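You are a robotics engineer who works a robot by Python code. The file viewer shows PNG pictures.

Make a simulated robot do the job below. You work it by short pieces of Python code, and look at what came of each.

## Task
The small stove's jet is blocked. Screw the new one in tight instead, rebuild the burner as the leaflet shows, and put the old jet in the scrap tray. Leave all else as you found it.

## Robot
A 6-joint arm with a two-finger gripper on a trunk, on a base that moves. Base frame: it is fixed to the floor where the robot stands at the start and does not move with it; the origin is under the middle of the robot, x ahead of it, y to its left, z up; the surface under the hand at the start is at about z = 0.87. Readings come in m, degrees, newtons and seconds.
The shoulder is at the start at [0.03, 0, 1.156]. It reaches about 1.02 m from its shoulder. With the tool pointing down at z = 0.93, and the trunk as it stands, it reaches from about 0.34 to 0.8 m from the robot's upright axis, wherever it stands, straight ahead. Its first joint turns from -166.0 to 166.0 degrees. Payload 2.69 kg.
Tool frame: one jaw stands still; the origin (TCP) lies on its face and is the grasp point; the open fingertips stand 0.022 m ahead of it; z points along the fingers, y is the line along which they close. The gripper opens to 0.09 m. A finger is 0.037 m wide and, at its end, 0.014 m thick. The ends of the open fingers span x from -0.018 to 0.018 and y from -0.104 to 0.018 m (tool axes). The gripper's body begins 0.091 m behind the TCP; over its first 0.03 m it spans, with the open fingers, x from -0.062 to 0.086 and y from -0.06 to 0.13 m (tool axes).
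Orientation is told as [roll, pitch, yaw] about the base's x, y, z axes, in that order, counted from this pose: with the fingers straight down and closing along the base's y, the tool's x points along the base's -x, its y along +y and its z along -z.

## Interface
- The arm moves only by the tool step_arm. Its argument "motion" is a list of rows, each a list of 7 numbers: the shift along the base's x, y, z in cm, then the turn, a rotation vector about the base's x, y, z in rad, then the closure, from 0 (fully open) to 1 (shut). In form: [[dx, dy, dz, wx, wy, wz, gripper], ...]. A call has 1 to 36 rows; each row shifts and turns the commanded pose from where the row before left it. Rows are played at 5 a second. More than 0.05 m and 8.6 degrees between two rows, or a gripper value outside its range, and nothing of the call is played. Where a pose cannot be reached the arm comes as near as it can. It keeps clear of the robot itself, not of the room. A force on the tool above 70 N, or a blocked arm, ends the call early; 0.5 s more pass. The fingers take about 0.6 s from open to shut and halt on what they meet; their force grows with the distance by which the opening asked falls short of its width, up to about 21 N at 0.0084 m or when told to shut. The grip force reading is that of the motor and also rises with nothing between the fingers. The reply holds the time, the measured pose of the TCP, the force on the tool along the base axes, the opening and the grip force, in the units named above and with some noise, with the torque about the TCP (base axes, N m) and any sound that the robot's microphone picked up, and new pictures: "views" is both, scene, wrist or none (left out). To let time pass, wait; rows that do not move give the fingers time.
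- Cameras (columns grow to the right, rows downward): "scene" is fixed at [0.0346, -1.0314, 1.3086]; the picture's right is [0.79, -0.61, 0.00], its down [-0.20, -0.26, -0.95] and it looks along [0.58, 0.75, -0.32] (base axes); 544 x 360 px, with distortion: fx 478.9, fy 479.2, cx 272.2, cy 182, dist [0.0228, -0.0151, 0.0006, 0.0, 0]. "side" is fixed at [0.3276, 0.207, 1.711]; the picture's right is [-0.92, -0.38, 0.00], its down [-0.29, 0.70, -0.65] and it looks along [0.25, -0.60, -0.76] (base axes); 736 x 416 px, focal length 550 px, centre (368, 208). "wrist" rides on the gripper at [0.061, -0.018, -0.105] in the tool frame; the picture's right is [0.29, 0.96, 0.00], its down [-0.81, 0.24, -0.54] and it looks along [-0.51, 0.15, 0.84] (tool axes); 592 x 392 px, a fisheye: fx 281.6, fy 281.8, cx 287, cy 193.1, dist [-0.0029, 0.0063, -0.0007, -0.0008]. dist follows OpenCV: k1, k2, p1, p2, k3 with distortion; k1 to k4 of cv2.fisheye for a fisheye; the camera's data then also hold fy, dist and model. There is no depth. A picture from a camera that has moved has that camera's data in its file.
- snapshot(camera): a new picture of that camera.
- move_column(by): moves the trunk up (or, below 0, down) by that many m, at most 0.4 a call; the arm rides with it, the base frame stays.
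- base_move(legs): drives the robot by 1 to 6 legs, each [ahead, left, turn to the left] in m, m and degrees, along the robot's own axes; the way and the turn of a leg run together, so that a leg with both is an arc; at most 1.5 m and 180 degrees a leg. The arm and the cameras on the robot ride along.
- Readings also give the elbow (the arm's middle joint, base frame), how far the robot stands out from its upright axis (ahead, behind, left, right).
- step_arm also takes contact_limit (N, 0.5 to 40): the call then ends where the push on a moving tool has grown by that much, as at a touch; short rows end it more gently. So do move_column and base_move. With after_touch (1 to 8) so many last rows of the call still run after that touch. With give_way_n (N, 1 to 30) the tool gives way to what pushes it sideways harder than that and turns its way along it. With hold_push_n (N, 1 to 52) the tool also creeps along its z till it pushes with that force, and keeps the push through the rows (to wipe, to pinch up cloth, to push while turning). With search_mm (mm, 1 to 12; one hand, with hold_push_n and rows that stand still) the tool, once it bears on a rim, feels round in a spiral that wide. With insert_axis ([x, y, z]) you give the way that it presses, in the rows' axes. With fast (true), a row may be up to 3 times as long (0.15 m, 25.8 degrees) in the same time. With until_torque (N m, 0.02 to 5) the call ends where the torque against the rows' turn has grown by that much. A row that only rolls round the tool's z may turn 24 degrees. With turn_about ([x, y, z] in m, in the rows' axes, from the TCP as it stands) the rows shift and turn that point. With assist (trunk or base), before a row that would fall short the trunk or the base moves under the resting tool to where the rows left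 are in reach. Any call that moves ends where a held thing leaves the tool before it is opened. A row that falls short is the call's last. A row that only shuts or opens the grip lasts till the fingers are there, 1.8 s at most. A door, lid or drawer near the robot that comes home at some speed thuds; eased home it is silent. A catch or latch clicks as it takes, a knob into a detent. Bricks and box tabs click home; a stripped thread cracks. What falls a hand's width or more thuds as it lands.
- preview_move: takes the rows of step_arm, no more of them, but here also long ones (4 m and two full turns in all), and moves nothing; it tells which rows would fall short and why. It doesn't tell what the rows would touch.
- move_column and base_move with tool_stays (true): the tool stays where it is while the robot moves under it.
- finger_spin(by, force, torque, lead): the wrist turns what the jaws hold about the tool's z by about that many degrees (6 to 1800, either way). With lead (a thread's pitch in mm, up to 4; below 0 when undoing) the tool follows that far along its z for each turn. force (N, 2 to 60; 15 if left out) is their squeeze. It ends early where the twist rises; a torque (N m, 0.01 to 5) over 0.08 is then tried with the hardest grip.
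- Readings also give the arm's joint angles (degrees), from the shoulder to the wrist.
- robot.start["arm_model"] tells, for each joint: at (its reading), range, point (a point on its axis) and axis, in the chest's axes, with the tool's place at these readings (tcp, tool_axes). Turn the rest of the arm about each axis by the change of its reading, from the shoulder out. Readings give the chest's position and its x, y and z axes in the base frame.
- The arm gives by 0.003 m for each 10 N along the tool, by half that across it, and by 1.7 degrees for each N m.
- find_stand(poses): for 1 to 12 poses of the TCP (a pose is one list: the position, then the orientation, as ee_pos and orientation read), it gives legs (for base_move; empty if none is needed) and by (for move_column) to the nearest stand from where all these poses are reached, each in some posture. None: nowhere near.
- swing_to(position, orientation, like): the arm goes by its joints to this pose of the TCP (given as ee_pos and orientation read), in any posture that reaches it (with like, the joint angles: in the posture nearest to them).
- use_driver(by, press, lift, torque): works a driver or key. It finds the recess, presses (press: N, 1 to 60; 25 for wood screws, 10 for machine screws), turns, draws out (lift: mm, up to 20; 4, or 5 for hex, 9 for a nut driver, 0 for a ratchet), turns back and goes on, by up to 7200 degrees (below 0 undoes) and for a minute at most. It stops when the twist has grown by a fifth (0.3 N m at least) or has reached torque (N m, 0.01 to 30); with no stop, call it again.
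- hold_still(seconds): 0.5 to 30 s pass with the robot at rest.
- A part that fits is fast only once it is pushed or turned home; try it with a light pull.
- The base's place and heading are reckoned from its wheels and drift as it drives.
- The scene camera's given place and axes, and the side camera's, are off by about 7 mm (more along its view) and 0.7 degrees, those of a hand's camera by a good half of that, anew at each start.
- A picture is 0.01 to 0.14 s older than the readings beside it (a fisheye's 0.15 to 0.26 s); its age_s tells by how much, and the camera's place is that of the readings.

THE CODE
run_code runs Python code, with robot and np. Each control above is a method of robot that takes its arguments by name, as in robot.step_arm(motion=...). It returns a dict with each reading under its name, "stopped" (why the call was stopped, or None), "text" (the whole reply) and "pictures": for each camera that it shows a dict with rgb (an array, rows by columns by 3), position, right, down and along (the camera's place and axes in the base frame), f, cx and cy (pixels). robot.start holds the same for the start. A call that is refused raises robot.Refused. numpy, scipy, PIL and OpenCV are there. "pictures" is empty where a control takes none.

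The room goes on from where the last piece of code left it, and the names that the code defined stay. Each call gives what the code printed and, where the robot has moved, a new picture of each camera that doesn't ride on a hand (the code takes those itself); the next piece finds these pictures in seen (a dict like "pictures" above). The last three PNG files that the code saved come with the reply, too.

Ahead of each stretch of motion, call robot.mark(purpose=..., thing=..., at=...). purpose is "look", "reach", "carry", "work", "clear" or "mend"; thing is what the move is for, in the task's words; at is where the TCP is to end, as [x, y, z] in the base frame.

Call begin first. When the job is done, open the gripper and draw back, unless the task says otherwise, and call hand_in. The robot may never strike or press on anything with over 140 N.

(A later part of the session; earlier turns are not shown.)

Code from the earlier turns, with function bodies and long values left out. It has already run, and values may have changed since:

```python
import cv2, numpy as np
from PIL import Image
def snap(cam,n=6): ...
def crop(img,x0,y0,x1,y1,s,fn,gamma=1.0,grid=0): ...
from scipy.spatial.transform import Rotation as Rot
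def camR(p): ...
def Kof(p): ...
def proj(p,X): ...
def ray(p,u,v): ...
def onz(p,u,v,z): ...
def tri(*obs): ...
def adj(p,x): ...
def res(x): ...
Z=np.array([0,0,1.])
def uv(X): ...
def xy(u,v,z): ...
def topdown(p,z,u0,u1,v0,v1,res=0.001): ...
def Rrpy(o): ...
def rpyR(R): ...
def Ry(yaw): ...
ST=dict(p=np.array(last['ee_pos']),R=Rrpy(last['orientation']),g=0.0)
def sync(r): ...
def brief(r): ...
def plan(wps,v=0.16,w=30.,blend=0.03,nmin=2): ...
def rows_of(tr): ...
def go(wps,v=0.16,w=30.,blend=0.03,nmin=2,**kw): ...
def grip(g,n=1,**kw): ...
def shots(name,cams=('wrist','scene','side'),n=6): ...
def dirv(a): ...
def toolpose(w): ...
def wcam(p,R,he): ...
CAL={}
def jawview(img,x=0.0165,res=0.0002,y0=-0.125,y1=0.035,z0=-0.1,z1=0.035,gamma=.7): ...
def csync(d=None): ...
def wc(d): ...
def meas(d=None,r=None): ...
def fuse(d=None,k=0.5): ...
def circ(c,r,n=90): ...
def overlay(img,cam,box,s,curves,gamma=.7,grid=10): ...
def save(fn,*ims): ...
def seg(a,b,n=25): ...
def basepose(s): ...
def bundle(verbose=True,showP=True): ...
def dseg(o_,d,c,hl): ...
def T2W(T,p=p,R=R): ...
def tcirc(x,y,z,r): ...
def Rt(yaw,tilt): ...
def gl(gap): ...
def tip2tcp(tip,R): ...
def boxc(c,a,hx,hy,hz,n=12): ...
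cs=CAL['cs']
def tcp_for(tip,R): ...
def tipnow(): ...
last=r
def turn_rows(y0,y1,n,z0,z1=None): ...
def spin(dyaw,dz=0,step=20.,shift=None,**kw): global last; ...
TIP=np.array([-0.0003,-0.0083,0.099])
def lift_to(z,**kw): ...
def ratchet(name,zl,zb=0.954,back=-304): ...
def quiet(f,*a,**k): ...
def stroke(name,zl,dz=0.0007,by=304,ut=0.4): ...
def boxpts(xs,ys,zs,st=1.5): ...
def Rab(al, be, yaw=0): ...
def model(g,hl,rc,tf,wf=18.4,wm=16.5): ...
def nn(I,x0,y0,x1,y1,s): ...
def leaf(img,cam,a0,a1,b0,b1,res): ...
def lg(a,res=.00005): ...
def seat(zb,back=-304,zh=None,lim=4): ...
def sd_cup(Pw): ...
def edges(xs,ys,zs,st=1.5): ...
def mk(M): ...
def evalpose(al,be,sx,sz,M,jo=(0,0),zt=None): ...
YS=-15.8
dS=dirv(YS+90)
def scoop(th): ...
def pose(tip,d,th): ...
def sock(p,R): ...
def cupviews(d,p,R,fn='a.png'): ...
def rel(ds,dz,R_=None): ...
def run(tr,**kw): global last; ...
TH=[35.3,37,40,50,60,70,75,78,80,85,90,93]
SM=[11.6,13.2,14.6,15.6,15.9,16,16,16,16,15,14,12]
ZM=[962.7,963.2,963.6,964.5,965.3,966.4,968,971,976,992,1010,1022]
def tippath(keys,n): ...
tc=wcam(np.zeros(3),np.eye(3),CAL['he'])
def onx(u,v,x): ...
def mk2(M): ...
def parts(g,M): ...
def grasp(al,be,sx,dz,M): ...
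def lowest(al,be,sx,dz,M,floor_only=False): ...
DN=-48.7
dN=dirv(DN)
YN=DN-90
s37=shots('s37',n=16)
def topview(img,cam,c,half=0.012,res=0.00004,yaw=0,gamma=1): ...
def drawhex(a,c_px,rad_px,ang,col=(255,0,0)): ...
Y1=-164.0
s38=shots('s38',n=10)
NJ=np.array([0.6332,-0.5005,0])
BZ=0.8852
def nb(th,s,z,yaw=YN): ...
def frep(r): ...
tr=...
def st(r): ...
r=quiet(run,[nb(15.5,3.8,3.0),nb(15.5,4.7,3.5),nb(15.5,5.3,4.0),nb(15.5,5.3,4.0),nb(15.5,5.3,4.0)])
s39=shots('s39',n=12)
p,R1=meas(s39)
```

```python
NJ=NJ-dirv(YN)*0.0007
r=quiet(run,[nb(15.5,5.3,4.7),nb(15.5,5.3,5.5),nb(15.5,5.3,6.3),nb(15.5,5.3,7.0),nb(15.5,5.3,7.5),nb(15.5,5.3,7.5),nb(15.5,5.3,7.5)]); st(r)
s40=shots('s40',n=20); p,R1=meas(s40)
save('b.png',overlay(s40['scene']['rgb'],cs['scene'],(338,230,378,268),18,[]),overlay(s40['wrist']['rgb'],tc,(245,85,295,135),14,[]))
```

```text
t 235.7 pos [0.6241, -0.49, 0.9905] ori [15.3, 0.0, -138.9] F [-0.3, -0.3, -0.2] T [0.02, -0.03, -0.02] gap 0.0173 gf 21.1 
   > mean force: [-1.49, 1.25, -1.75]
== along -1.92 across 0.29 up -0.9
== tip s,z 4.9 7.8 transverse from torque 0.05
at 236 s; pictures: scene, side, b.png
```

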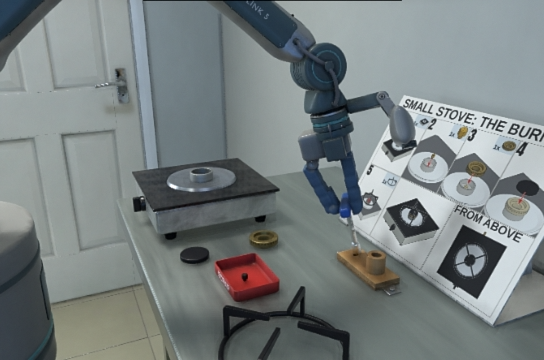

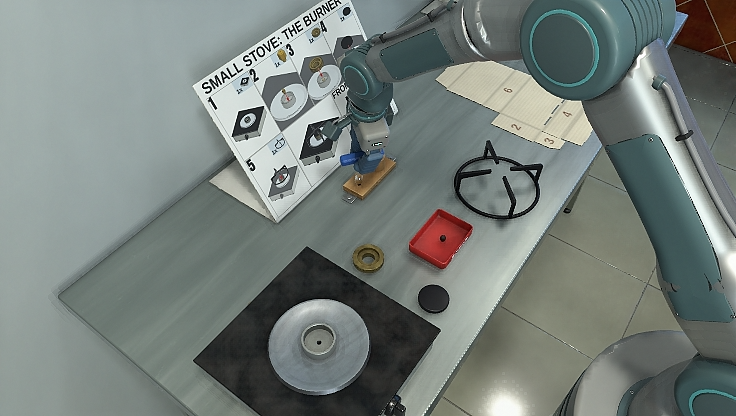

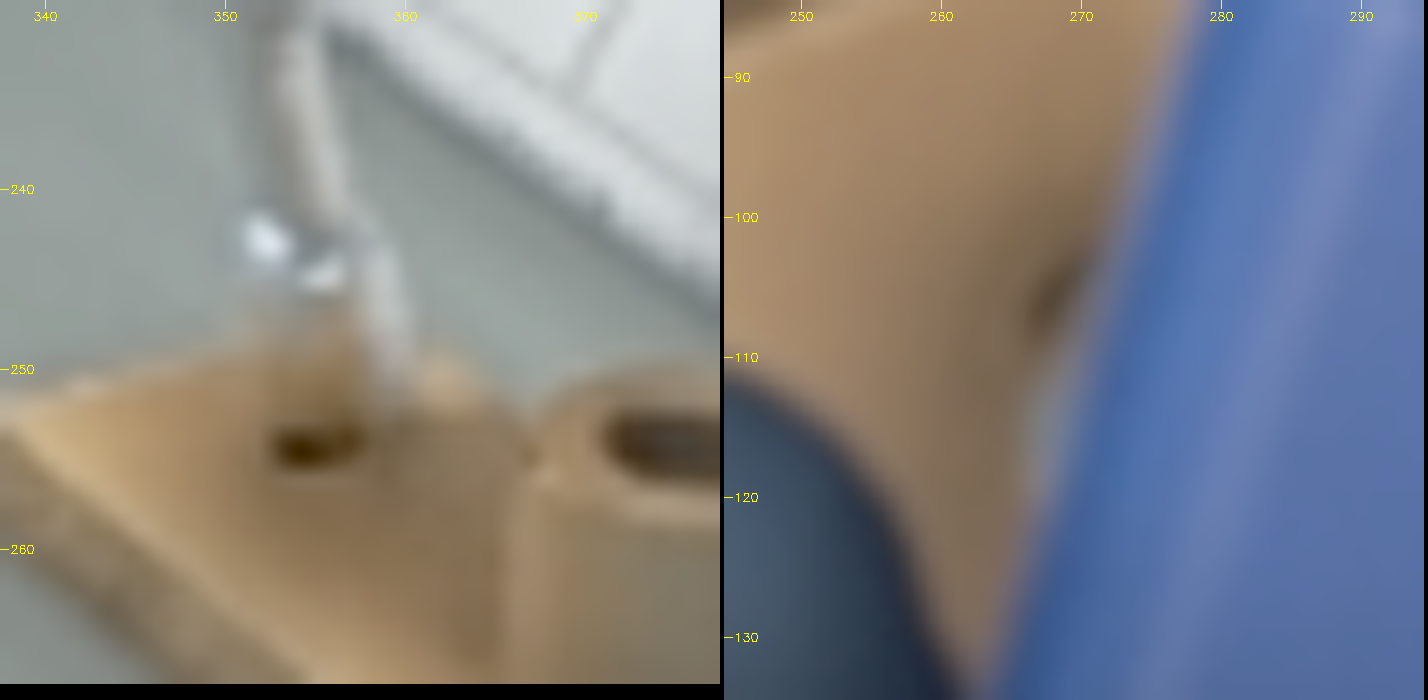

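```python
fuse(s40,0.5); p,R1=s40['pose']; c40=wcam(p,R1,CAL['he'])
N0=np.array([0.6336,-0.5002,0])
cur=[circ(N0+Z*.891,.0055,24),circ(N0+Z*.885,.0055,24),circ(N0+Z*.885,.003,16)]
Nf=CAL['P']['jet']*[1,1,0]; cur2=[circ(Nf+Z*.891,.0055,24),circ(Nf+Z*.885,.0055,24),circ(Nf+Z*.885,.003,16)]
save('a.png',overlay(s40['scene']['rgb'],cs['scene'],(346,240,366,262),24,cur2+sock(p,R1)[:1],gamma=1),overlay(s37['scene']['rgb'],cs['scene'],(346,240,366,262),24,cur2,gamma=1),overlay(s40['wrist']['rgb'],c40,(254,92,282,122),18,cur,gamma=1))
save('b.png',overlay(s40['side']['rgb'],cs['side'],(345,168,375,196),22,cur2,gamma=1),overlay(s37['side']['rgb'],cs['side'],(345,168,375,196),22,[],gamma=1))
```

```text
meas [ 0.6245 -0.4906  0.9907] [  15.3142    0.0297 -138.7962] diff mm [-0.7537 -0.5981  0.3328]
at 236 s; pictures: a.png, b.png
```

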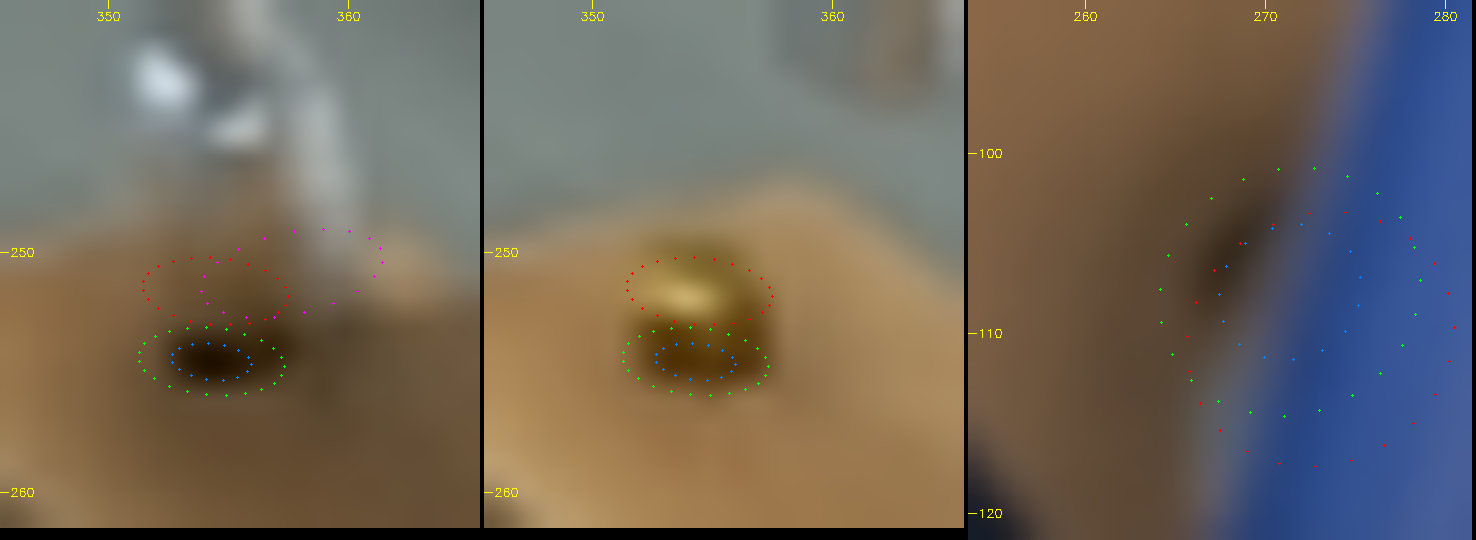

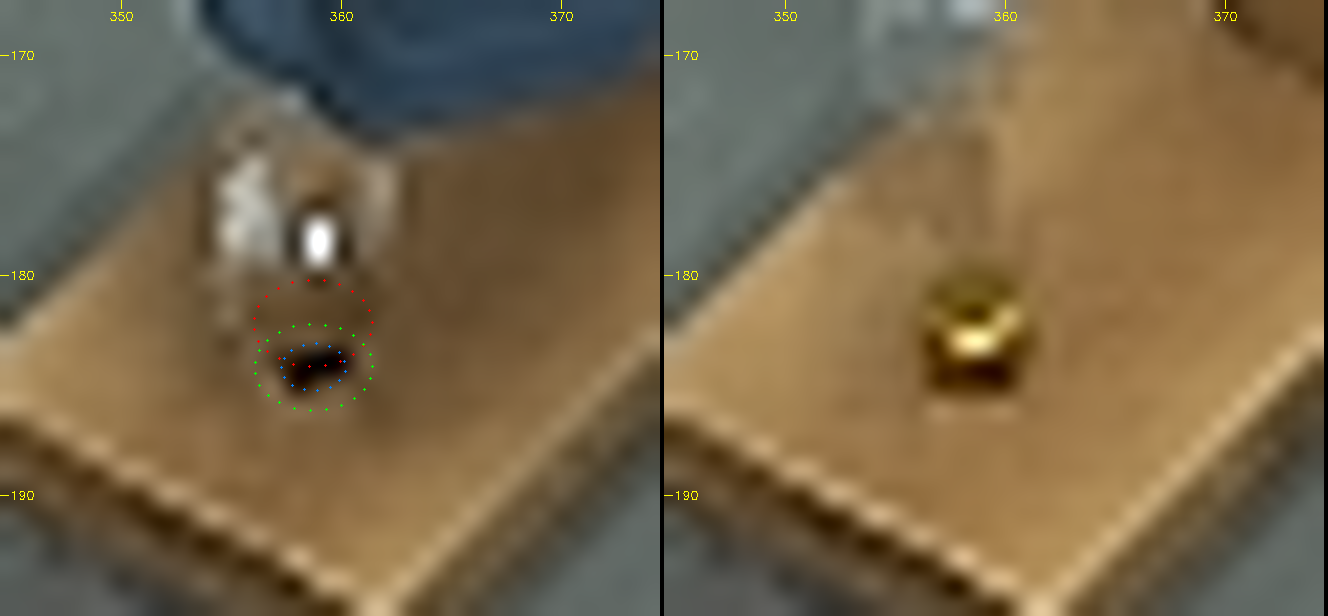

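```python
TB=np.array([0.6185,-0.5613,0]); RT=0.0152
def tb(th,w,z): return TB-dN*(RT+w/1000)+Z*(BZ+z/1000)
t=tipnow(); print((t[2]-BZ)*1000)
M0=t*[1,1,0]
robot.mark(purpose='work',thing='new jet, scoop it up against the holder tube',at=list(pose(tb(80,6.8,33),DN,80)[0]))
keys=[(t,DN,15.4),(M0+dN*0.004+Z*(BZ+0.0072),DN,18),((M0+dN*0.004+tb(0,10,0)*[1,1,0])/2+Z*(BZ+0.0069),DN,27),(tb(0,10,6.9),DN,36),(tb(0,9,7.1),DN,39)]
def tippath(keys,n,bl=.02):
    K=np.array([[*k[0],k[1],k[2]] for k in keys]); L=np.r_[0,np.cumsum([max(np.linalg.norm(K[i+1,:3]-K[i,:3]),abs(K[i+1,3]-K[i,3])*.004,abs(K[i+1,4]-K[i,4])*.004) for i in range(len(K)-1)])]
    t=np.linspace(0,1,400); a=max(.15,2.5/n); vel=np.sin(np.minimum(1,np.minimum(t,1-t)/a)*np.pi/2); c=np.cumsum(vel); c=(c-c[0])/(c[-1]-c[0])
    out=[]
    for x in np.interp(np.arange(1,n+1)/n,t,c)*L[-1]:
        b=min(bl,x,L[-1]-x); xs=x+np.linspace(-b,b,9); q=np.array([np.interp(xs,L,K[:,j]).mean() for j in range(5)]); out.append(pose(q[:3],q[3],q[4]))
    return out
tr=tippath(keys,20,bl=.004)
rest=[pose(tb(0,7,z),DN,th) for th,z in((50,7.8),(60,9),(70,16),(80,33),(90,65),(93,100))]
print(robot.preview_move(motion=rows_of(tr+rest))['text'])
r=run(tr,contact_limit=4)
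s41=shots('s41',n=20); p,R1=meas(s41); tt=p+R1@TIP; print('w,z',((TB-tt)@dN-RT)*1000,(tt[2]-BZ)*1000,'across',(tt-TB)@dirv(YN)*1000)
tube=[circ(TB+Z*BZ,RT,40),circ(TB+Z*.9162,RT,40)]
save('a.png',overlay(s41['scene']['rgb'],cs['scene'],(343,240,388,280),16,[],gamma=.8),overlay(s41['scene']['rgb'],cs['scene'],(343,240,388,280),16,sock(p,R1)+tube,gamma=.8))
save('b.png',overlay(s41['side']['rgb'],cs['side'],(345,145,400,200),12,[],gamma=.8),overlay(s41['wrist']['rgb'],tc,(220,70,310,140),9,[]))
```

```text
7.63653265130082
would fall short: row 15, 16, 17, 18, 19, 20, 21, 22, 23, 24, 25, 26 (row 15: joint 6 at its end (1 is at the shoulder); short by 0.004 m and 1.0 degrees; another posture of the arm reaches the last pose; with assist the robot looks for a place from which the rows are in reach)
t 239.6 pos [0.5773, -0.501, 0.9804] ori [32.4, -0.1, -138.6] F [0.0, -0.2, -0.5] T [-0.01, -0.01, 0.0] gap 0.0173 gf 21.0 J [27.2, 35.5, 0.0, 108.6, -66.3, 12.3, 173.7] stop None
   > out of reach, approached as far as the arm can: row 15 (row 15: joint 6 at its end (1 is at the shoulder); short by 0.003 m and 1.0 degrees)
   > joints allow a turn about the tool's z of: [0.0, -350.0]
   cmd [ 0.5659 -0.501   0.9745] [  39.     0.  -138.7] err mm [11.4093 -0.0385  5.9392]
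w,z 9.707032507785817 8.379090427519941 across -8.986174942876064
at 240 s; pictures: scene, side, a.png, b.png
```

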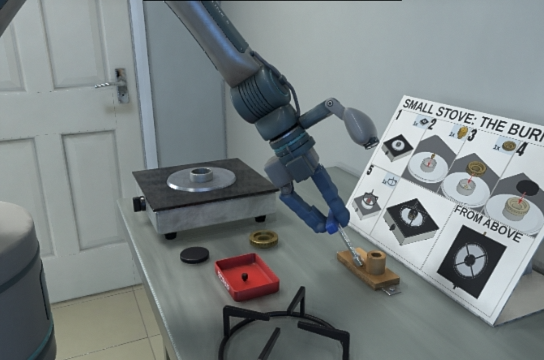

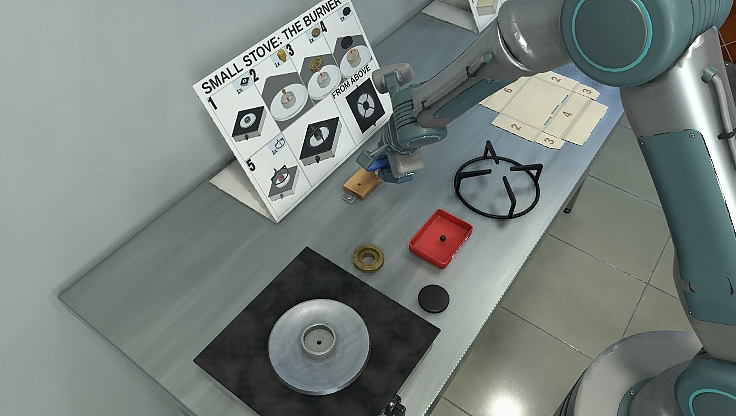

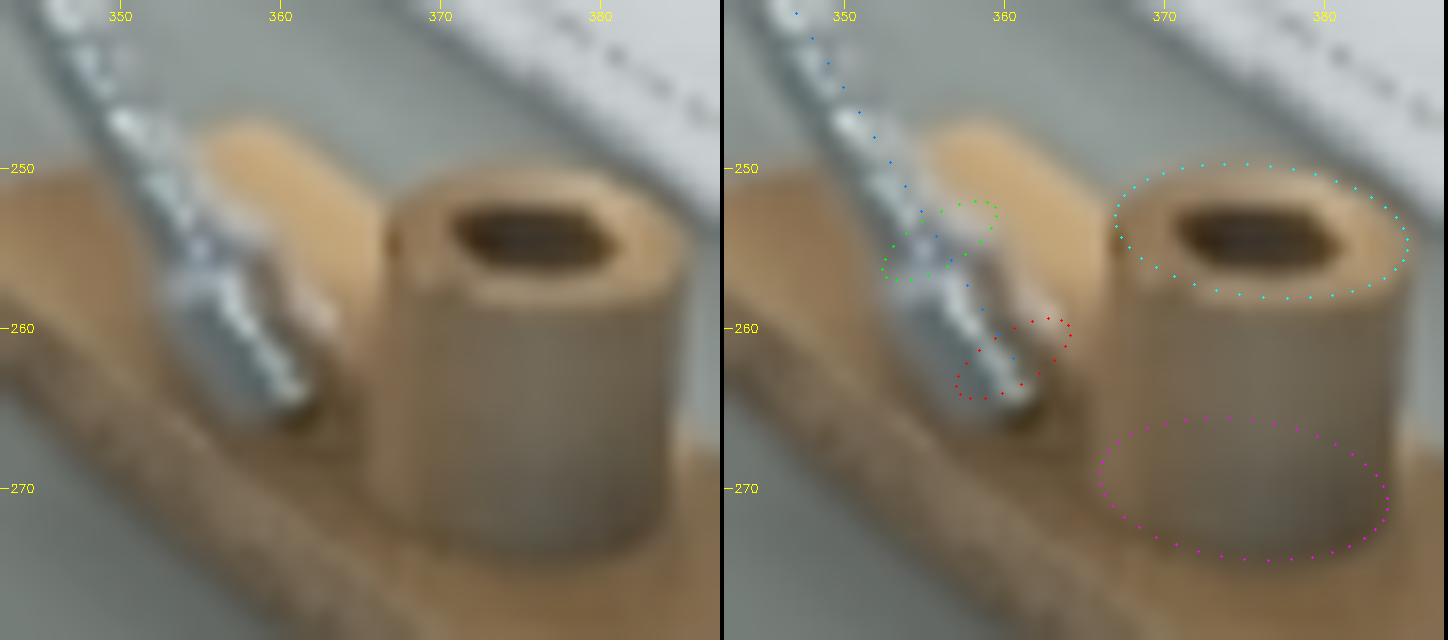

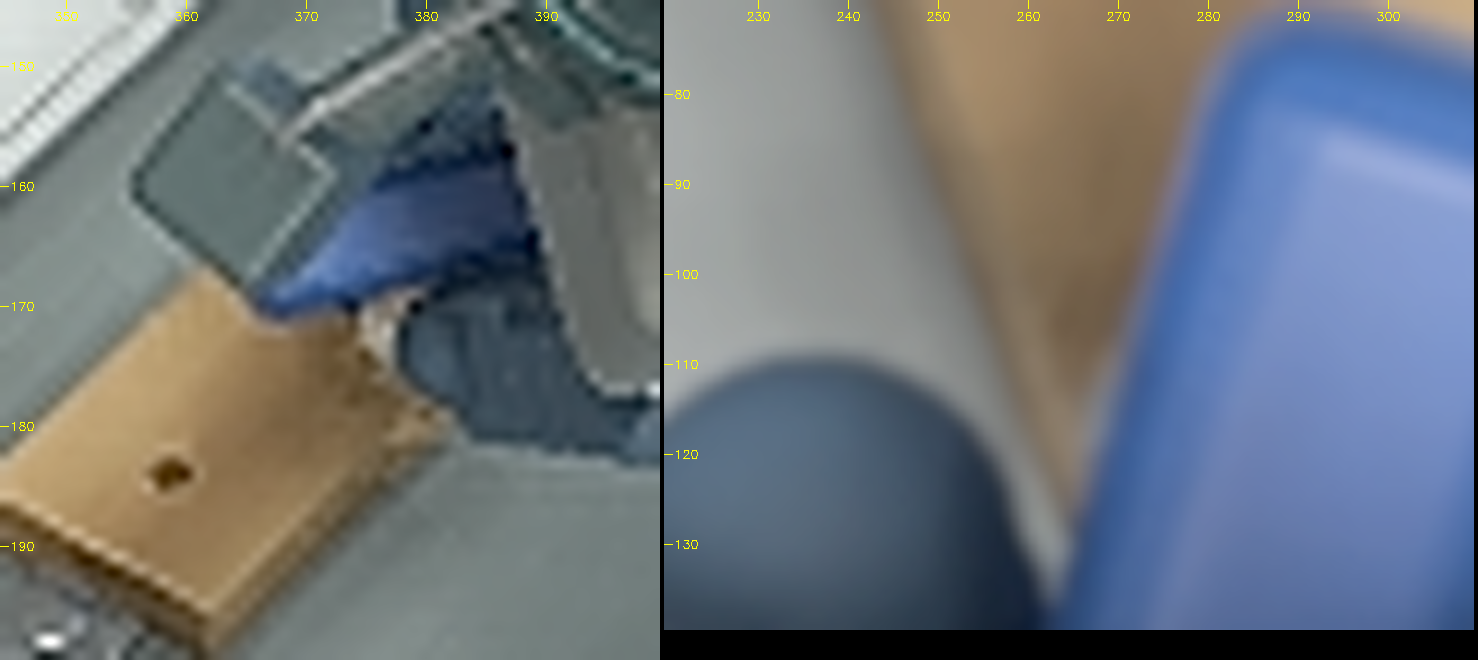

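```python
import inspect
s42=shots('s42',n=10)
p,R=meas(s42); print(p,rpyR(R),p+R@TIP)
print(last['text'])
Image.fromarray(s42['scene']['rgb']).resize((1088,720),Image.BICUBIC).save('a.png')
Image.fromarray(s42['side']['rgb']).resize((1472,832),Image.BICUBIC).save('b.png')
Image.fromarray(s42['wrist']['rgb']).resize((1184,784),Image.BICUBIC).save('c.png')
print(RT,BZ,TB,NJ,dN,YN,DN,TH,SM,ZM,dS,YS)
```

```text
[ 0.5786 -0.5018  0.9816] [  32.4749   -0.0864 -138.5589] [ 0.6088 -0.5367  0.8936]
t: 239.6
ee_pos: [0.5773, -0.501, 0.9804]
orientation: [32.4, -0.1, -138.6]
wrist_force: [0.0, -0.2, -0.5]
wrist_torque: [-0.01, -0.01, 0.0]
finger_gap: 0.0173
finger_force: 21.0
joint angles: [27.2, 35.5, 0.0, 108.6, -66.3, 12.3, 173.7]
elbow: [0.2649, -0.2843, 1.4651]
out of reach, approached as far as the arm can: row 15 (row 15: joint 6 at its end (1 is at the shoulder); short by 0.003 m and 1.0 degrees)
joints allow a turn about the tool's z of: [0.0, -350.0]
trunk travel left (down, up): [-0.225, 0.315]
robot x, y, heading: [-0.0012, -0.1664, -0.3]
stands out: [0.631, 0.27, 0.27, 0.422]
chest position: [0.0031, -0.1652, 1.1565]
chest axes: [[1.0, -0.0054, -0.0029], [0.0054, 1.0, 0.0014], [0.0029, -0.0014, 1.0]]
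0.0152 0.8852 [ 0.6185 -0.5613  0.    ] [ 0.6337 -0.5     0.    ] [ 0.66   -0.7513  0.    ] -138.7 -48.7 [35.3, 37, 40, 50, 60, 70, 75, 78, 80, 85, 90, 93] [11.6, 13.2, 14.6, 15.6, 15.9, 16, 16, 16, 16, 15, 14, 12] [962.7, 963.2, 963.6, 964.5, 965.3, 966.4, 968, 971, 976, 992, 1010, 1022] [0.2723 0.9622 0.    ] -15.8
at 240 s; pictures: a.png, b.png, c.png
```

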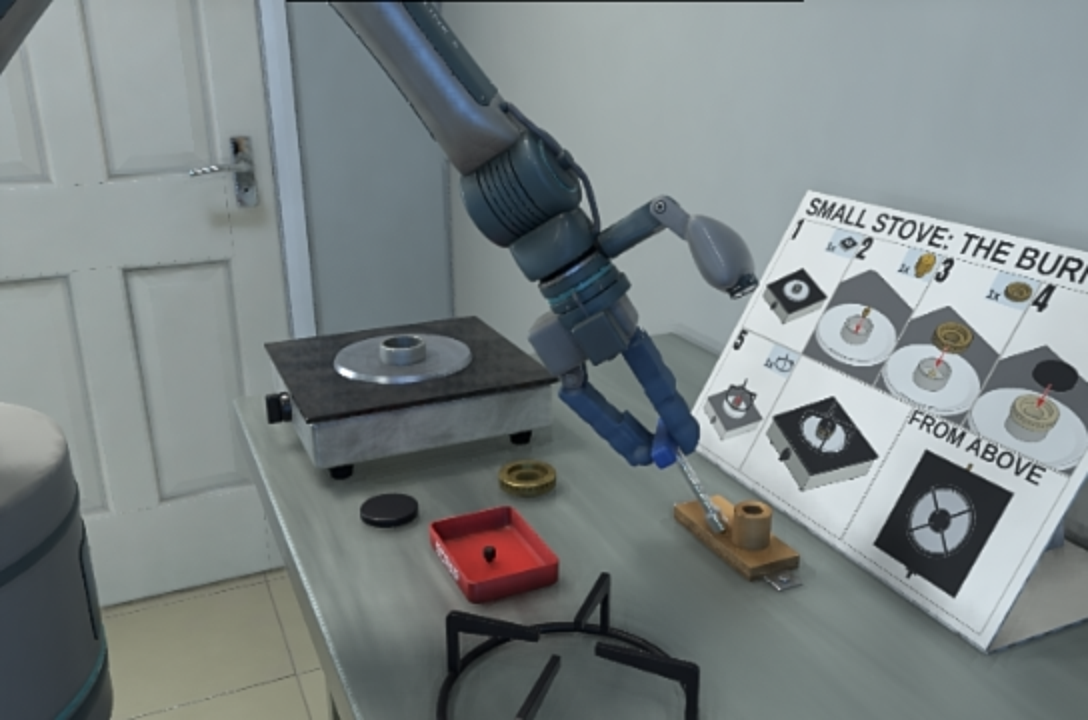

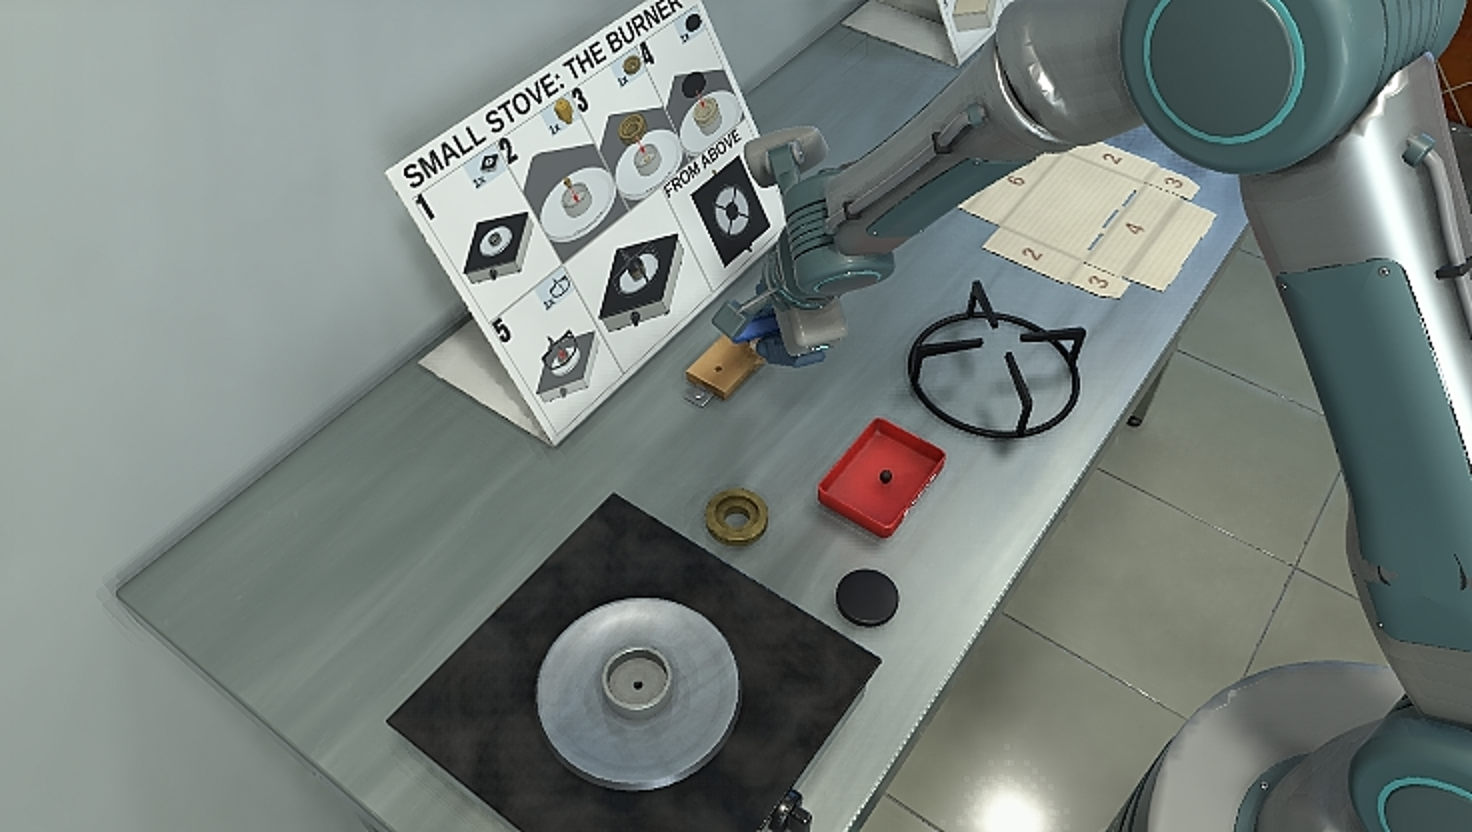

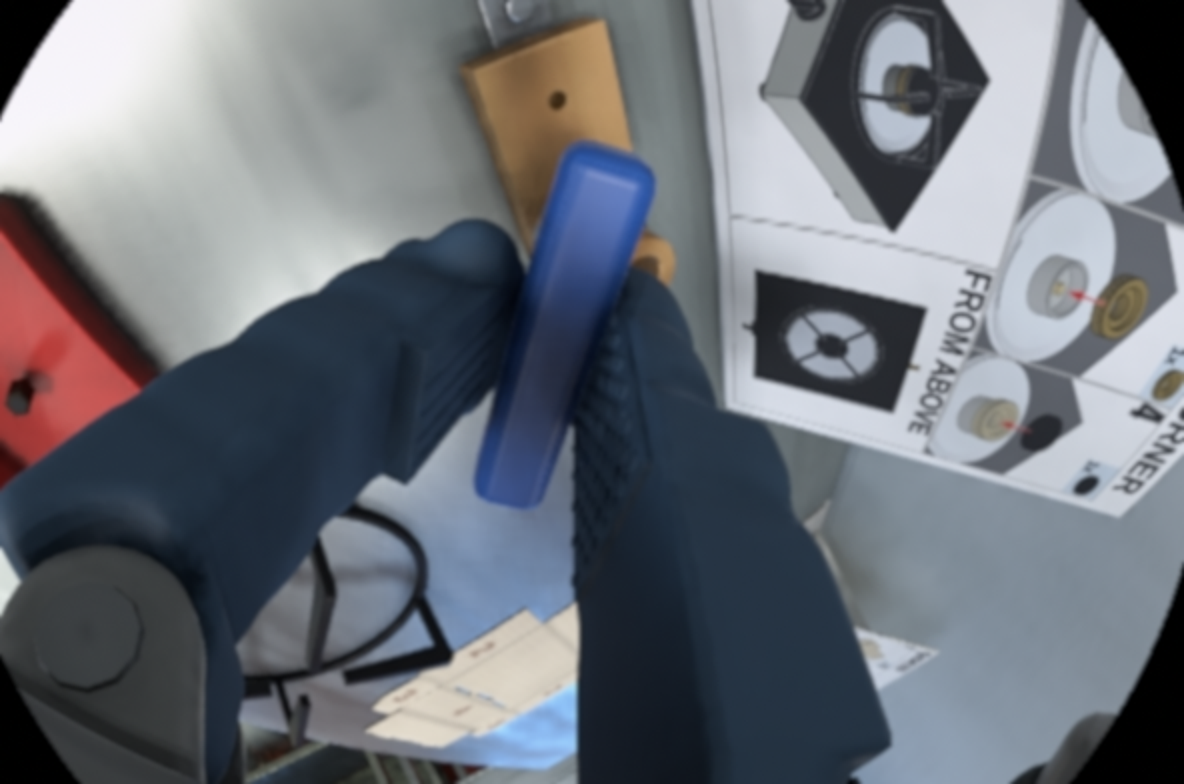

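```python
AM=robot.start['arm_model']
CH_p=np.array(last['chest_position']) if 'chest_position' in last else None
print([k for k in last.keys()])
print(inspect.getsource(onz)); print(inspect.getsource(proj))
for q in [(977,283),(1083,330),(1028,405),(917,347),(994,325),(1023,338),(1010,356),(980,343)]:
    P=onz(cs['side'],(q[0]/2-.25,q[1]/2-.25),0.925); print('support',P,uv(P))
for q in [(878,419),(945,455),(886,530),(818,490)]:
    P=onz(cs['side'],(q[0]/2-.25,q[1]/2-.25),0.891); print('tray',P,uv(P))
a=crop(s42['scene']['rgb'],325,225,405,300,12,'a.png',0.7,10)
```

```text
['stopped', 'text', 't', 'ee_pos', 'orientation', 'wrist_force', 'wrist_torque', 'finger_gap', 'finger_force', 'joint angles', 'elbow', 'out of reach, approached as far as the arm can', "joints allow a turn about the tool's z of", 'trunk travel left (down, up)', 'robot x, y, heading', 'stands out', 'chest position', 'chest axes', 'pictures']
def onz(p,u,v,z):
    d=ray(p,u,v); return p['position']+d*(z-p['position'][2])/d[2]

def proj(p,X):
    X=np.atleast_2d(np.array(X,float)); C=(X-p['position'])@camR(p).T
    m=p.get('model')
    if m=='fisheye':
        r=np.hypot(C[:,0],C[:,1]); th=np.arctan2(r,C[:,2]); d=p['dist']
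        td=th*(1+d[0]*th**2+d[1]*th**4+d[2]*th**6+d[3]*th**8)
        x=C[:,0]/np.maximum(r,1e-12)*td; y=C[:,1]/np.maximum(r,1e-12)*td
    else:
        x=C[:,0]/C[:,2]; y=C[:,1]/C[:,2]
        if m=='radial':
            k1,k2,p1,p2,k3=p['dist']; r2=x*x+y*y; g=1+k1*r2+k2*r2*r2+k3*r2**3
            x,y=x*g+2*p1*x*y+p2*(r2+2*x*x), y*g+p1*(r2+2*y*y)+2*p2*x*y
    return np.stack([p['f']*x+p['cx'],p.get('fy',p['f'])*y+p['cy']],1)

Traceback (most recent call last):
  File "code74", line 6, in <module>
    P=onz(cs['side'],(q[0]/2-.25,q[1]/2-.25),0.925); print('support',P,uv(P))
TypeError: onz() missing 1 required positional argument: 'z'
at 240 s; pictures: none, as the robot has not moved
```

```python
SUP=[];TRAY=[]
for q in [(977,283),(1083,330),(1028,405),(917,347),(994,325),(1023,338),(1010,356),(980,343)]:
    P=onz(cs['side'],q[0]/2-.25,q[1]/2-.25,0.925); SUP.append(P); print('support',P,uv(P))
for q in [(878,419),(945,455),(886,530),(818,490)]:
    P=onz(cs['side'],q[0]/2-.25,q[1]/2-.25,0.891); TRAY.append(P); print('tray',P,uv(P))
a=crop(s42['scene']['rgb'],325,225,405,300,12,'a.png',0.7,10)
CHp=np.array(last['chest position']); CHR=np.array(last['chest axes']).T
IDX=[0,1,3,4,5,6]
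def FK(q,CHp=CHp):
    p=np.array(AM['tcp']); R=np.array(AM['tool_axes']).T
    for k in range(5,-1,-1):
        i=IDX[k]; ax=np.array(AM['axis'][i]); ax/=np.linalg.norm(ax); c=np.array(AM['point'][i])
        M=Rot.from_rotvec(ax*np.radians(q[k]-AM['at'][i])).as_matrix(); p=c+M@(p-c); R=M@R
    return CHp+CHR@p,CHR@R
q0=np.array(last['joint angles'])[IDX]
p,R=FK(q0); print(p,rpyR(R), meas(s42)[0])
from scipy.optimize import least_squares
def IK(p,R,q,CHp=CHp):
    def f(x):
        a,B=FK(x,CHp); return np.r_[(a-p)*1000,np.degrees(Rot.from_matrix(B@R.T).as_rotvec())*3,(x-q)*1e-3]
    s=least_squares(f,q); return s.x,np.abs(s.fun[:6]).max()
print(IK(*meas(s42),q0))
```

```text
support [ 0.4145 -0.6842  0.925 ] [ 0.5647 -0.5665  0.925 ]
support [ 0.298  -0.6571  0.925 ] [ 0.4452 -0.5678  0.925 ]
support [ 0.327  -0.5361  0.925 ] [ 0.4447 -0.4434  0.925 ]
support [ 0.4463 -0.5696  0.925 ] [ 0.5685 -0.4477  0.925 ]
support [ 0.3829 -0.6296  0.925 ] [ 0.5211 -0.521   0.925 ]
support [ 0.3515 -0.6226  0.925 ] [ 0.489  -0.5216  0.925 ]
support [ 0.3578 -0.593   0.925 ] [ 0.4881 -0.4913  0.925 ]
support [ 0.3897 -0.5991  0.925 ] [ 0.5205 -0.4898  0.925 ]
tray [ 0.4592 -0.4936  0.891 ] [ 0.563  -0.3708  0.891 ]
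tray [ 0.3864 -0.4749  0.891 ] [ 0.4879 -0.3699  0.891 ]
tray [ 0.4125 -0.3704  0.891 ] [ 0.4885 -0.2622  0.891 ]
tray [ 0.4844 -0.3893  0.891 ] [ 0.5628 -0.2635  0.891 ]
[ 0.5768 -0.5004  0.9831] [  32.6182   -0.1478 -138.5476] [ 0.5786 -0.5018  0.9816]
(array([ 27.2854,  35.8799, 108.0943, -65.0538,  12.2781, 172.4287]), np.float64(4.5791262093905275e-06))
at 240 s; pictures: a.png
```

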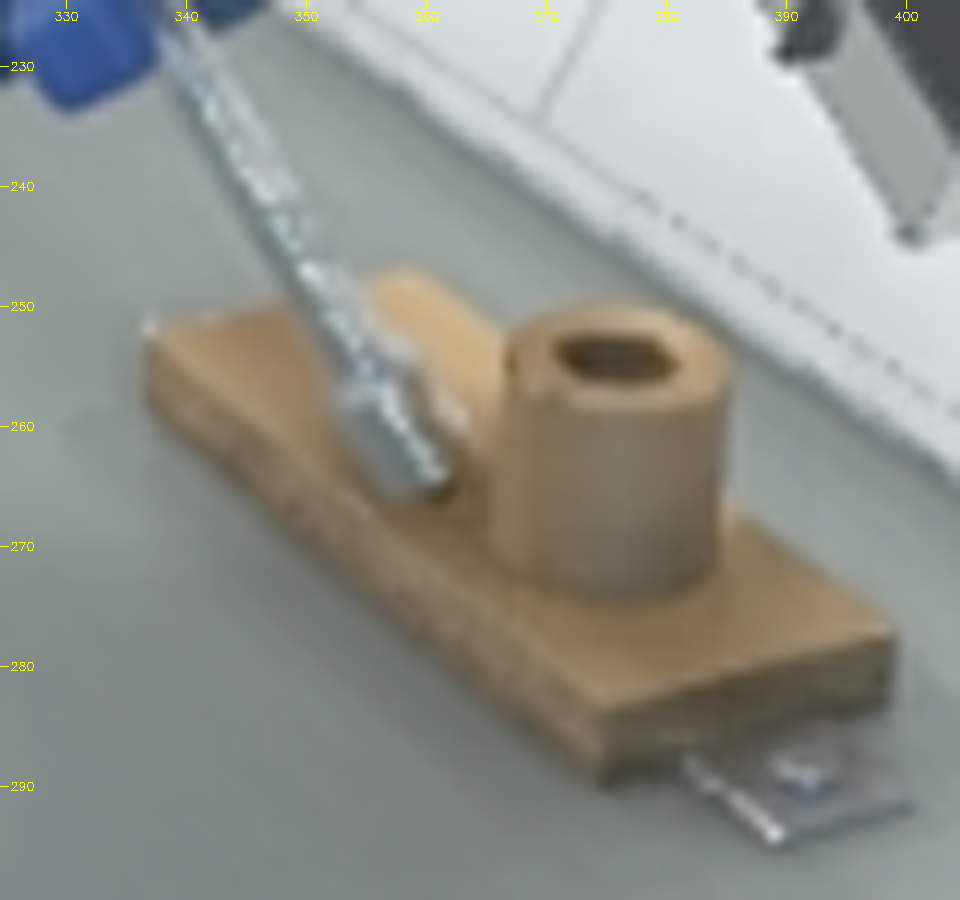

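```python
fuse(s42,1.0); t0=tipnow(); print(t0,uv(t0),uv(TB))
def tbd(a,w,z): return TB-dirv(a)*(RT+w/1000)+Z*(BZ+z/1000)
def jpath(tr,q,show=1):
    Q=[]
    for i,(p,R,g) in enumerate(tr):
        q,e=IK(p,R,q); Q.append(q)
        t=p+R@TIP
        if show and i%show==0: print(i,np.round(q,0),'e%.1f'%e,'tip uv',np.round(uv(t),4),'r-RT %.1f z %.1f'%((np.linalg.norm((t-TB)[:2])-RT)*1000,(t[2]-BZ)*1000),'tilt %.1f d %.1f'%(rpyR(R)[0],np.degrees(np.arctan2(R[1,2],R[0,2]))))
    return np.array(Q)
q0=IK(ST['p'],ST['R'],q0)[0]
keys=[(t0,-48.6,32.5),(tbd(-62,10.5,7.9),-38,28),(tbd(-50,9.8,7.7),-20,28),(tbd(-35,9,7.6),-6,32),(tbd(-20,8.2,7.6),-4,40)]
trA=tippath(keys,16,bl=.015); QA=jpath(trA,q0)
keys2=[keys[-1],(tbd(-14,7,8),-8,50),(tbd(-14,6.8,9),-13,60),(tbd(-14,6.8,12),-14,70),(tbd(-14,6.8,18),-14,76),(tbd(-14,6.8,27),-14,81),(tbd(-14,7,40),-14,86),(tbd(-14,10,70),-14,93)]
trB=tippath(keys2,20,bl=.015); QB=jpath(trB,QA[-1])
print(robot.preview_move(motion=rows_of(trA+trB))['text'])
```

```text
meas [ 0.5786 -0.5018  0.9816] [  32.4749   -0.0864 -138.5589] diff mm [12.699  -0.8109  7.0933]
[ 0.6088 -0.5367  0.8936] [ 0.7186 -0.3772  0.8936] [ 0.7338 -0.3988  0.    ]
0 [ 28.  36. 108. -61.  12. 167.] e0.0 tip uv [ 0.7184 -0.3775  0.8935] r-RT 11.2 z 8.3 tilt 32.0 d -47.5
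1 [ 29.  36. 107. -48.  10. 151.] e0.0 tip uv [ 0.7179 -0.3781  0.8934] r-RT 10.9 z 8.2 tilt 30.8 d -44.6
2 [ 30.  36. 106. -30.  10. 129.] e0.0 tip uv [ 0.7173 -0.3789  0.8932] r-RT 10.7 z 8.0 tilt 29.3 d -41.1
3 [ 32.  36. 106. -15.  11. 109.] e0.0 tip uv [ 0.7167 -0.3798  0.8931] r-RT 10.5 z 7.9 tilt 28.3 d -37.5
4 [ 33.  36. 105.  -2.  11.  93.] e0.0 tip uv [ 0.7161 -0.3806  0.8931] r-RT 10.2 z 7.9 tilt 28.0 d -33.9
5 [ 34.  36. 105.   9.  11.  77.] e0.0 tip uv [ 0.7154 -0.3815  0.893 ] r-RT 10.1 z 7.8 tilt 28.0 d -30.4
6 [ 35.  36. 105.  20.  12.  63.] e0.0 tip uv [ 0.7148 -0.3824  0.893 ] r-RT 9.9 z 7.8 tilt 28.0 d -26.8
7 [ 36.  36. 105.  28.  13.  51.] e0.0 tip uv [ 0.7142 -0.3833  0.8929] r-RT 9.8 z 7.7 tilt 28.0 d -23.2
8 [ 37.  36. 105.  36.  14.  39.] e0.0 tip uv [ 0.7136 -0.3844  0.8929] r-RT 9.7 z 7.7 tilt 28.4 d -19.7
9 [ 38.  36. 105.  44.  16.  27.] e0.0 tip uv [ 0.713  -0.3857  0.8929] r-RT 9.4 z 7.7 tilt 29.1 d -16.1
10 [ 40.  37. 105.  52.  17.  15.] e0.0 tip uv [ 0.7124 -0.3873  0.8928] r-RT 9.2 z 7.6 tilt 30.1 d -12.5
11 [ 41.  37. 105.  57.  19.   6.] e0.0 tip uv [ 0.7118 -0.3888  0.8928] r-RT 9.0 z 7.6 tilt 31.2 d -9.0
12 [ 43.  37. 106.  65.  21.  -6.] e0.0 tip uv [ 0.7113 -0.3908  0.8928] r-RT 8.7 z 7.6 tilt 33.2 d -6.4
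13 [ 44.  38. 107.  76.  23. -19.] e0.0 tip uv [ 0.7109 -0.3933  0.8928] r-RT 8.4 z 7.6 tilt 36.1 d -5.0
14 [ 46.  38. 109.  86.  25. -30.] e0.0 tip uv [ 0.7107 -0.3955  0.8928] r-RT 8.2 z 7.6 tilt 39.0 d -4.3
15 [ 46.  38. 109.  89.  26. -34.] e0.0 tip uv [ 0.7106 -0.3963  0.8928] r-RT 8.2 z 7.6 tilt 40.0 d -4.0
0 [ 46.  38. 110.  92.  26. -36.] e0.0 tip uv [ 0.7107 -0.3965  0.8928] r-RT 8.1 z 7.6 tilt 40.8 d -4.3
1 [ 47.  38. 112.  99.  28. -44.] e0.0 tip uv [ 0.7109 -0.397   0.8929] r-RT 7.8 z 7.7 tilt 42.9 d -5.2
2 [ 47.  39. 114. 108.  30. -52.] e0.0 tip uv [ 0.7112 -0.3977  0.893 ] r-RT 7.5 z 7.8 tilt 45.8 d -6.3
3 [ 48.  39. 116. 116.  33. -60.] e0.0 tip uv [ 0.7115 -0.3983  0.8932] r-RT 7.2 z 8.0 tilt 48.8 d -7.6
4 [ 48.  40. 118. 123.  37. -67.] e0.0 tip uv [ 0.7116 -0.3986  0.8934] r-RT 7.0 z 8.2 tilt 51.8 d -8.9
5 [ 49.  41. 120. 130.  41. -72.] e0.0 tip uv [ 0.7117 -0.3987  0.8937] r-RT 6.9 z 8.5 tilt 54.8 d -10.4
6 [ 49.  42. 122. 135.  46. -77.] e0.0 tip uv [ 0.7118 -0.3987  0.894 ] r-RT 6.8 z 8.8 tilt 57.8 d -11.8
7 [ 49.  44. 123. 138.  51. -80.] e0.0 tip uv [ 0.7118 -0.3987  0.8946] r-RT 6.8 z 9.4 tilt 60.8 d -12.8
8 [ 49.  46. 124. 140.  56. -83.] e0.0 tip uv [ 0.7118 -0.3987  0.8954] r-RT 6.8 z 10.2 tilt 63.8 d -13.4
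9 [ 50.  47. 125. 141.  61. -85.] e0.0 tip uv [ 0.7118 -0.3987  0.8963] r-RT 6.8 z 11.1 tilt 66.8 d -13.7
10 [ 50.  49. 125. 142.  65. -86.] e0.0 tip uv [ 0.7118 -0.3987  0.8978] r-RT 6.8 z 12.6 tilt 69.8 d -13.9
11 [ 51.  51. 125. 142.  70. -88.] e0.0 tip uv [ 0.7118 -0.3987  0.9002] r-RT 6.8 z 15.0 tilt 72.9 d -14.0
12 [ 51.  53. 125. 142.  74. -89.] e0.0 tip uv [ 0.7118 -0.3987  0.9038] r-RT 6.8 z 18.6 tilt 75.9 d -14.0
13 [ 51.  55. 124. 142.  79. -90.] e0.0 tip uv [ 0.7118 -0.3987  0.9086] r-RT 6.8 z 23.4 tilt 78.9 d -14.0
14 [ 52.  57. 124. 142.  83. -91.] e0.0 tip uv [ 0.7118 -0.3987  0.915 ] r-RT 6.9 z 29.8 tilt 81.9 d -14.0
15 [ 52.  58. 124. 142.  86. -91.] e0.0 tip uv [ 0.7115 -0.3987  0.923 ] r-RT 7.2 z 37.8 tilt 84.8 d -14.0
16 [ 52.  59. 123. 142.  90. -92.] e0.0 tip uv [ 0.7108 -0.3987  0.9331] r-RT 7.9 z 47.9 tilt 87.7 d -14.0
17 [ 52.  60. 123. 141.  93. -92.] e0.0 tip uv [ 0.7098 -0.3987  0.944 ] r-RT 8.9 z 58.8 tilt 90.4 d -14.0
18 [ 52.  60. 123. 141.  95. -92.] e0.0 tip uv [ 0.7089 -0.3987  0.9523] r-RT 9.7 z 67.1 tilt 92.3 d -14.0
19 [ 52.  61. 123. 141.  96. -92.] e0.0 tip uv [ 0.7086 -0.3987  0.9552] r-RT 10.0 z 70.0 tilt 93.0 d -14.0
every row is in reach
at 240 s; pictures: scene, side
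```

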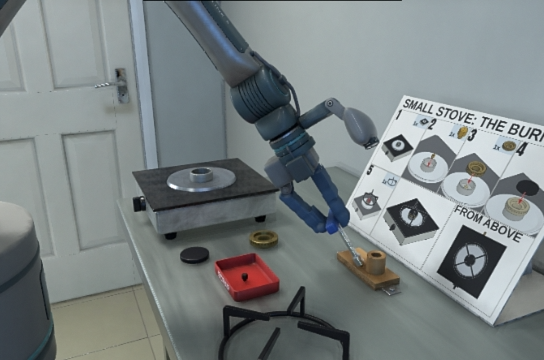

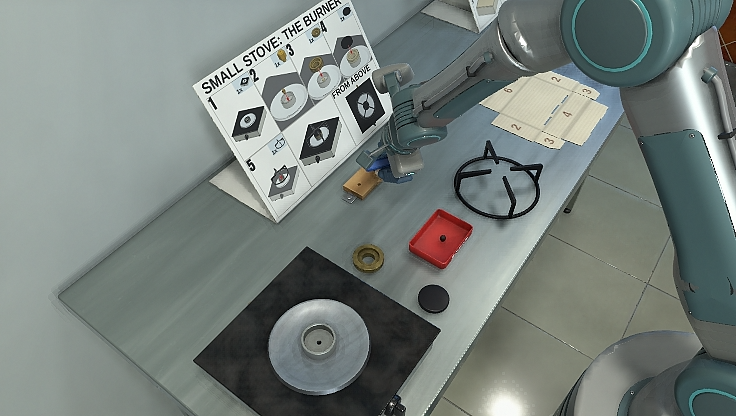

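```python
print(robot.preview_move(motion=[[0,0,0,0,0,0,1.0]])['text'])
keys=[(t0,-48.6,32.5),(tbd(-64,10.6,8.2),-41,29),(tbd(-58,10.2,8.0),-30,27.5),(tbd(-50,9.6,7.9),-17,29),(tbd(-40,9,7.9),-8,33)]
trA=tippath(keys,18,bl=.012); QA=jpath(trA,q0,3)
print(np.abs(np.diff(np.vstack([q0,QA]),axis=0)).max(0))
pv=robot.preview_move(motion=rows_of(trA))['text']; print(pv)
assert 'every row is in reach' in pv
robot.mark(purpose='mend',thing='new jet in the socket driver: swing the wrist off its limit',at=[float(x) for x in trA[-1][0]])
r=run(trA,contact_limit=5)
s43=shots('s43',n=12); p,R=meas(s43); t=p+R@TIP; print('tip',uv(t),'r-RT',(np.linalg.norm((t-TB)[:2])-RT)*1000,'z',(t[2]-BZ)*1000, 'cmd',uv(tipnow()))
def boardcurves():
    return [circ(TB+Z*BZ,RT),circ(TB+Z*0.9162,RT),np.vstack([seg(xy(.7085,-.434,BZ),xy(.7085,-.314,BZ)),seg(xy(.758,-.434,BZ),xy(.758,-.314,BZ))])]
a=overlay(s43['scene']['rgb'],cs['scene'],(335,235,400,295),12,sock(p,R)+boardcurves())
save('a.png',a,crop(s43['scene']['rgb'],335,235,400,295,12,None,0.7,10))
```

```text
every row is in reach
0 [ 28.  36. 108. -62.  12. 169.] e0.0 tip uv [ 0.7185 -0.3774  0.8936] r-RT 11.2 z 8.4 tilt 32.2 d -47.9
3 [ 30.  36. 106. -29.  10. 127.] e0.0 tip uv [ 0.7174 -0.379   0.8934] r-RT 10.6 z 8.2 tilt 29.2 d -40.9
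6 [ 33.  36. 105.  -0.  11.  91.] e0.0 tip uv [ 0.7162 -0.3805  0.8933] r-RT 10.3 z 8.1 tilt 28.0 d -33.3
9 [ 35.  36. 105.  23.  12.  59.] e0.0 tip uv [ 0.7151 -0.3821  0.8932] r-RT 9.9 z 8.0 tilt 28.0 d -25.7
12 [ 38.  36. 105.  41.  14.  32.] e0.0 tip uv [ 0.714  -0.384   0.8931] r-RT 9.6 z 7.9 tilt 29.0 d -18.1
15 [ 41.  37. 106.  61.  18.   4.] e0.0 tip uv [ 0.7126 -0.387   0.8931] r-RT 9.1 z 7.9 tilt 31.9 d -10.6
[ 1.1042  0.2108  0.7111 12.8386  1.4151 15.7037]
every row is in reach
t 243.8 pos [0.5527, -0.5376, 0.9773] ori [32.9, 0.1, -98.2] F [-0.2, -0.5, -1.3] T [0.01, 0.0, 0.02] gap 0.0173 gf 20.8 J [41.8, 36.6, 0.0, 107.0, 66.6, 19.3, -4.7] stop None
   > joints allow a turn about the tool's z of: [170.0, -170.0]
   cmd [ 0.5535 -0.5389  0.9806] [ 33.   0. -98.] err mm [-0.8022  1.3121 -3.3489]
tip [ 0.7106 -0.3875  0.8905] r-RT 10.69289227207137 z 5.340254652374643 cmd [ 0.7121 -0.3881  0.8931]
at 244 s; pictures: scene, side, a.png
```

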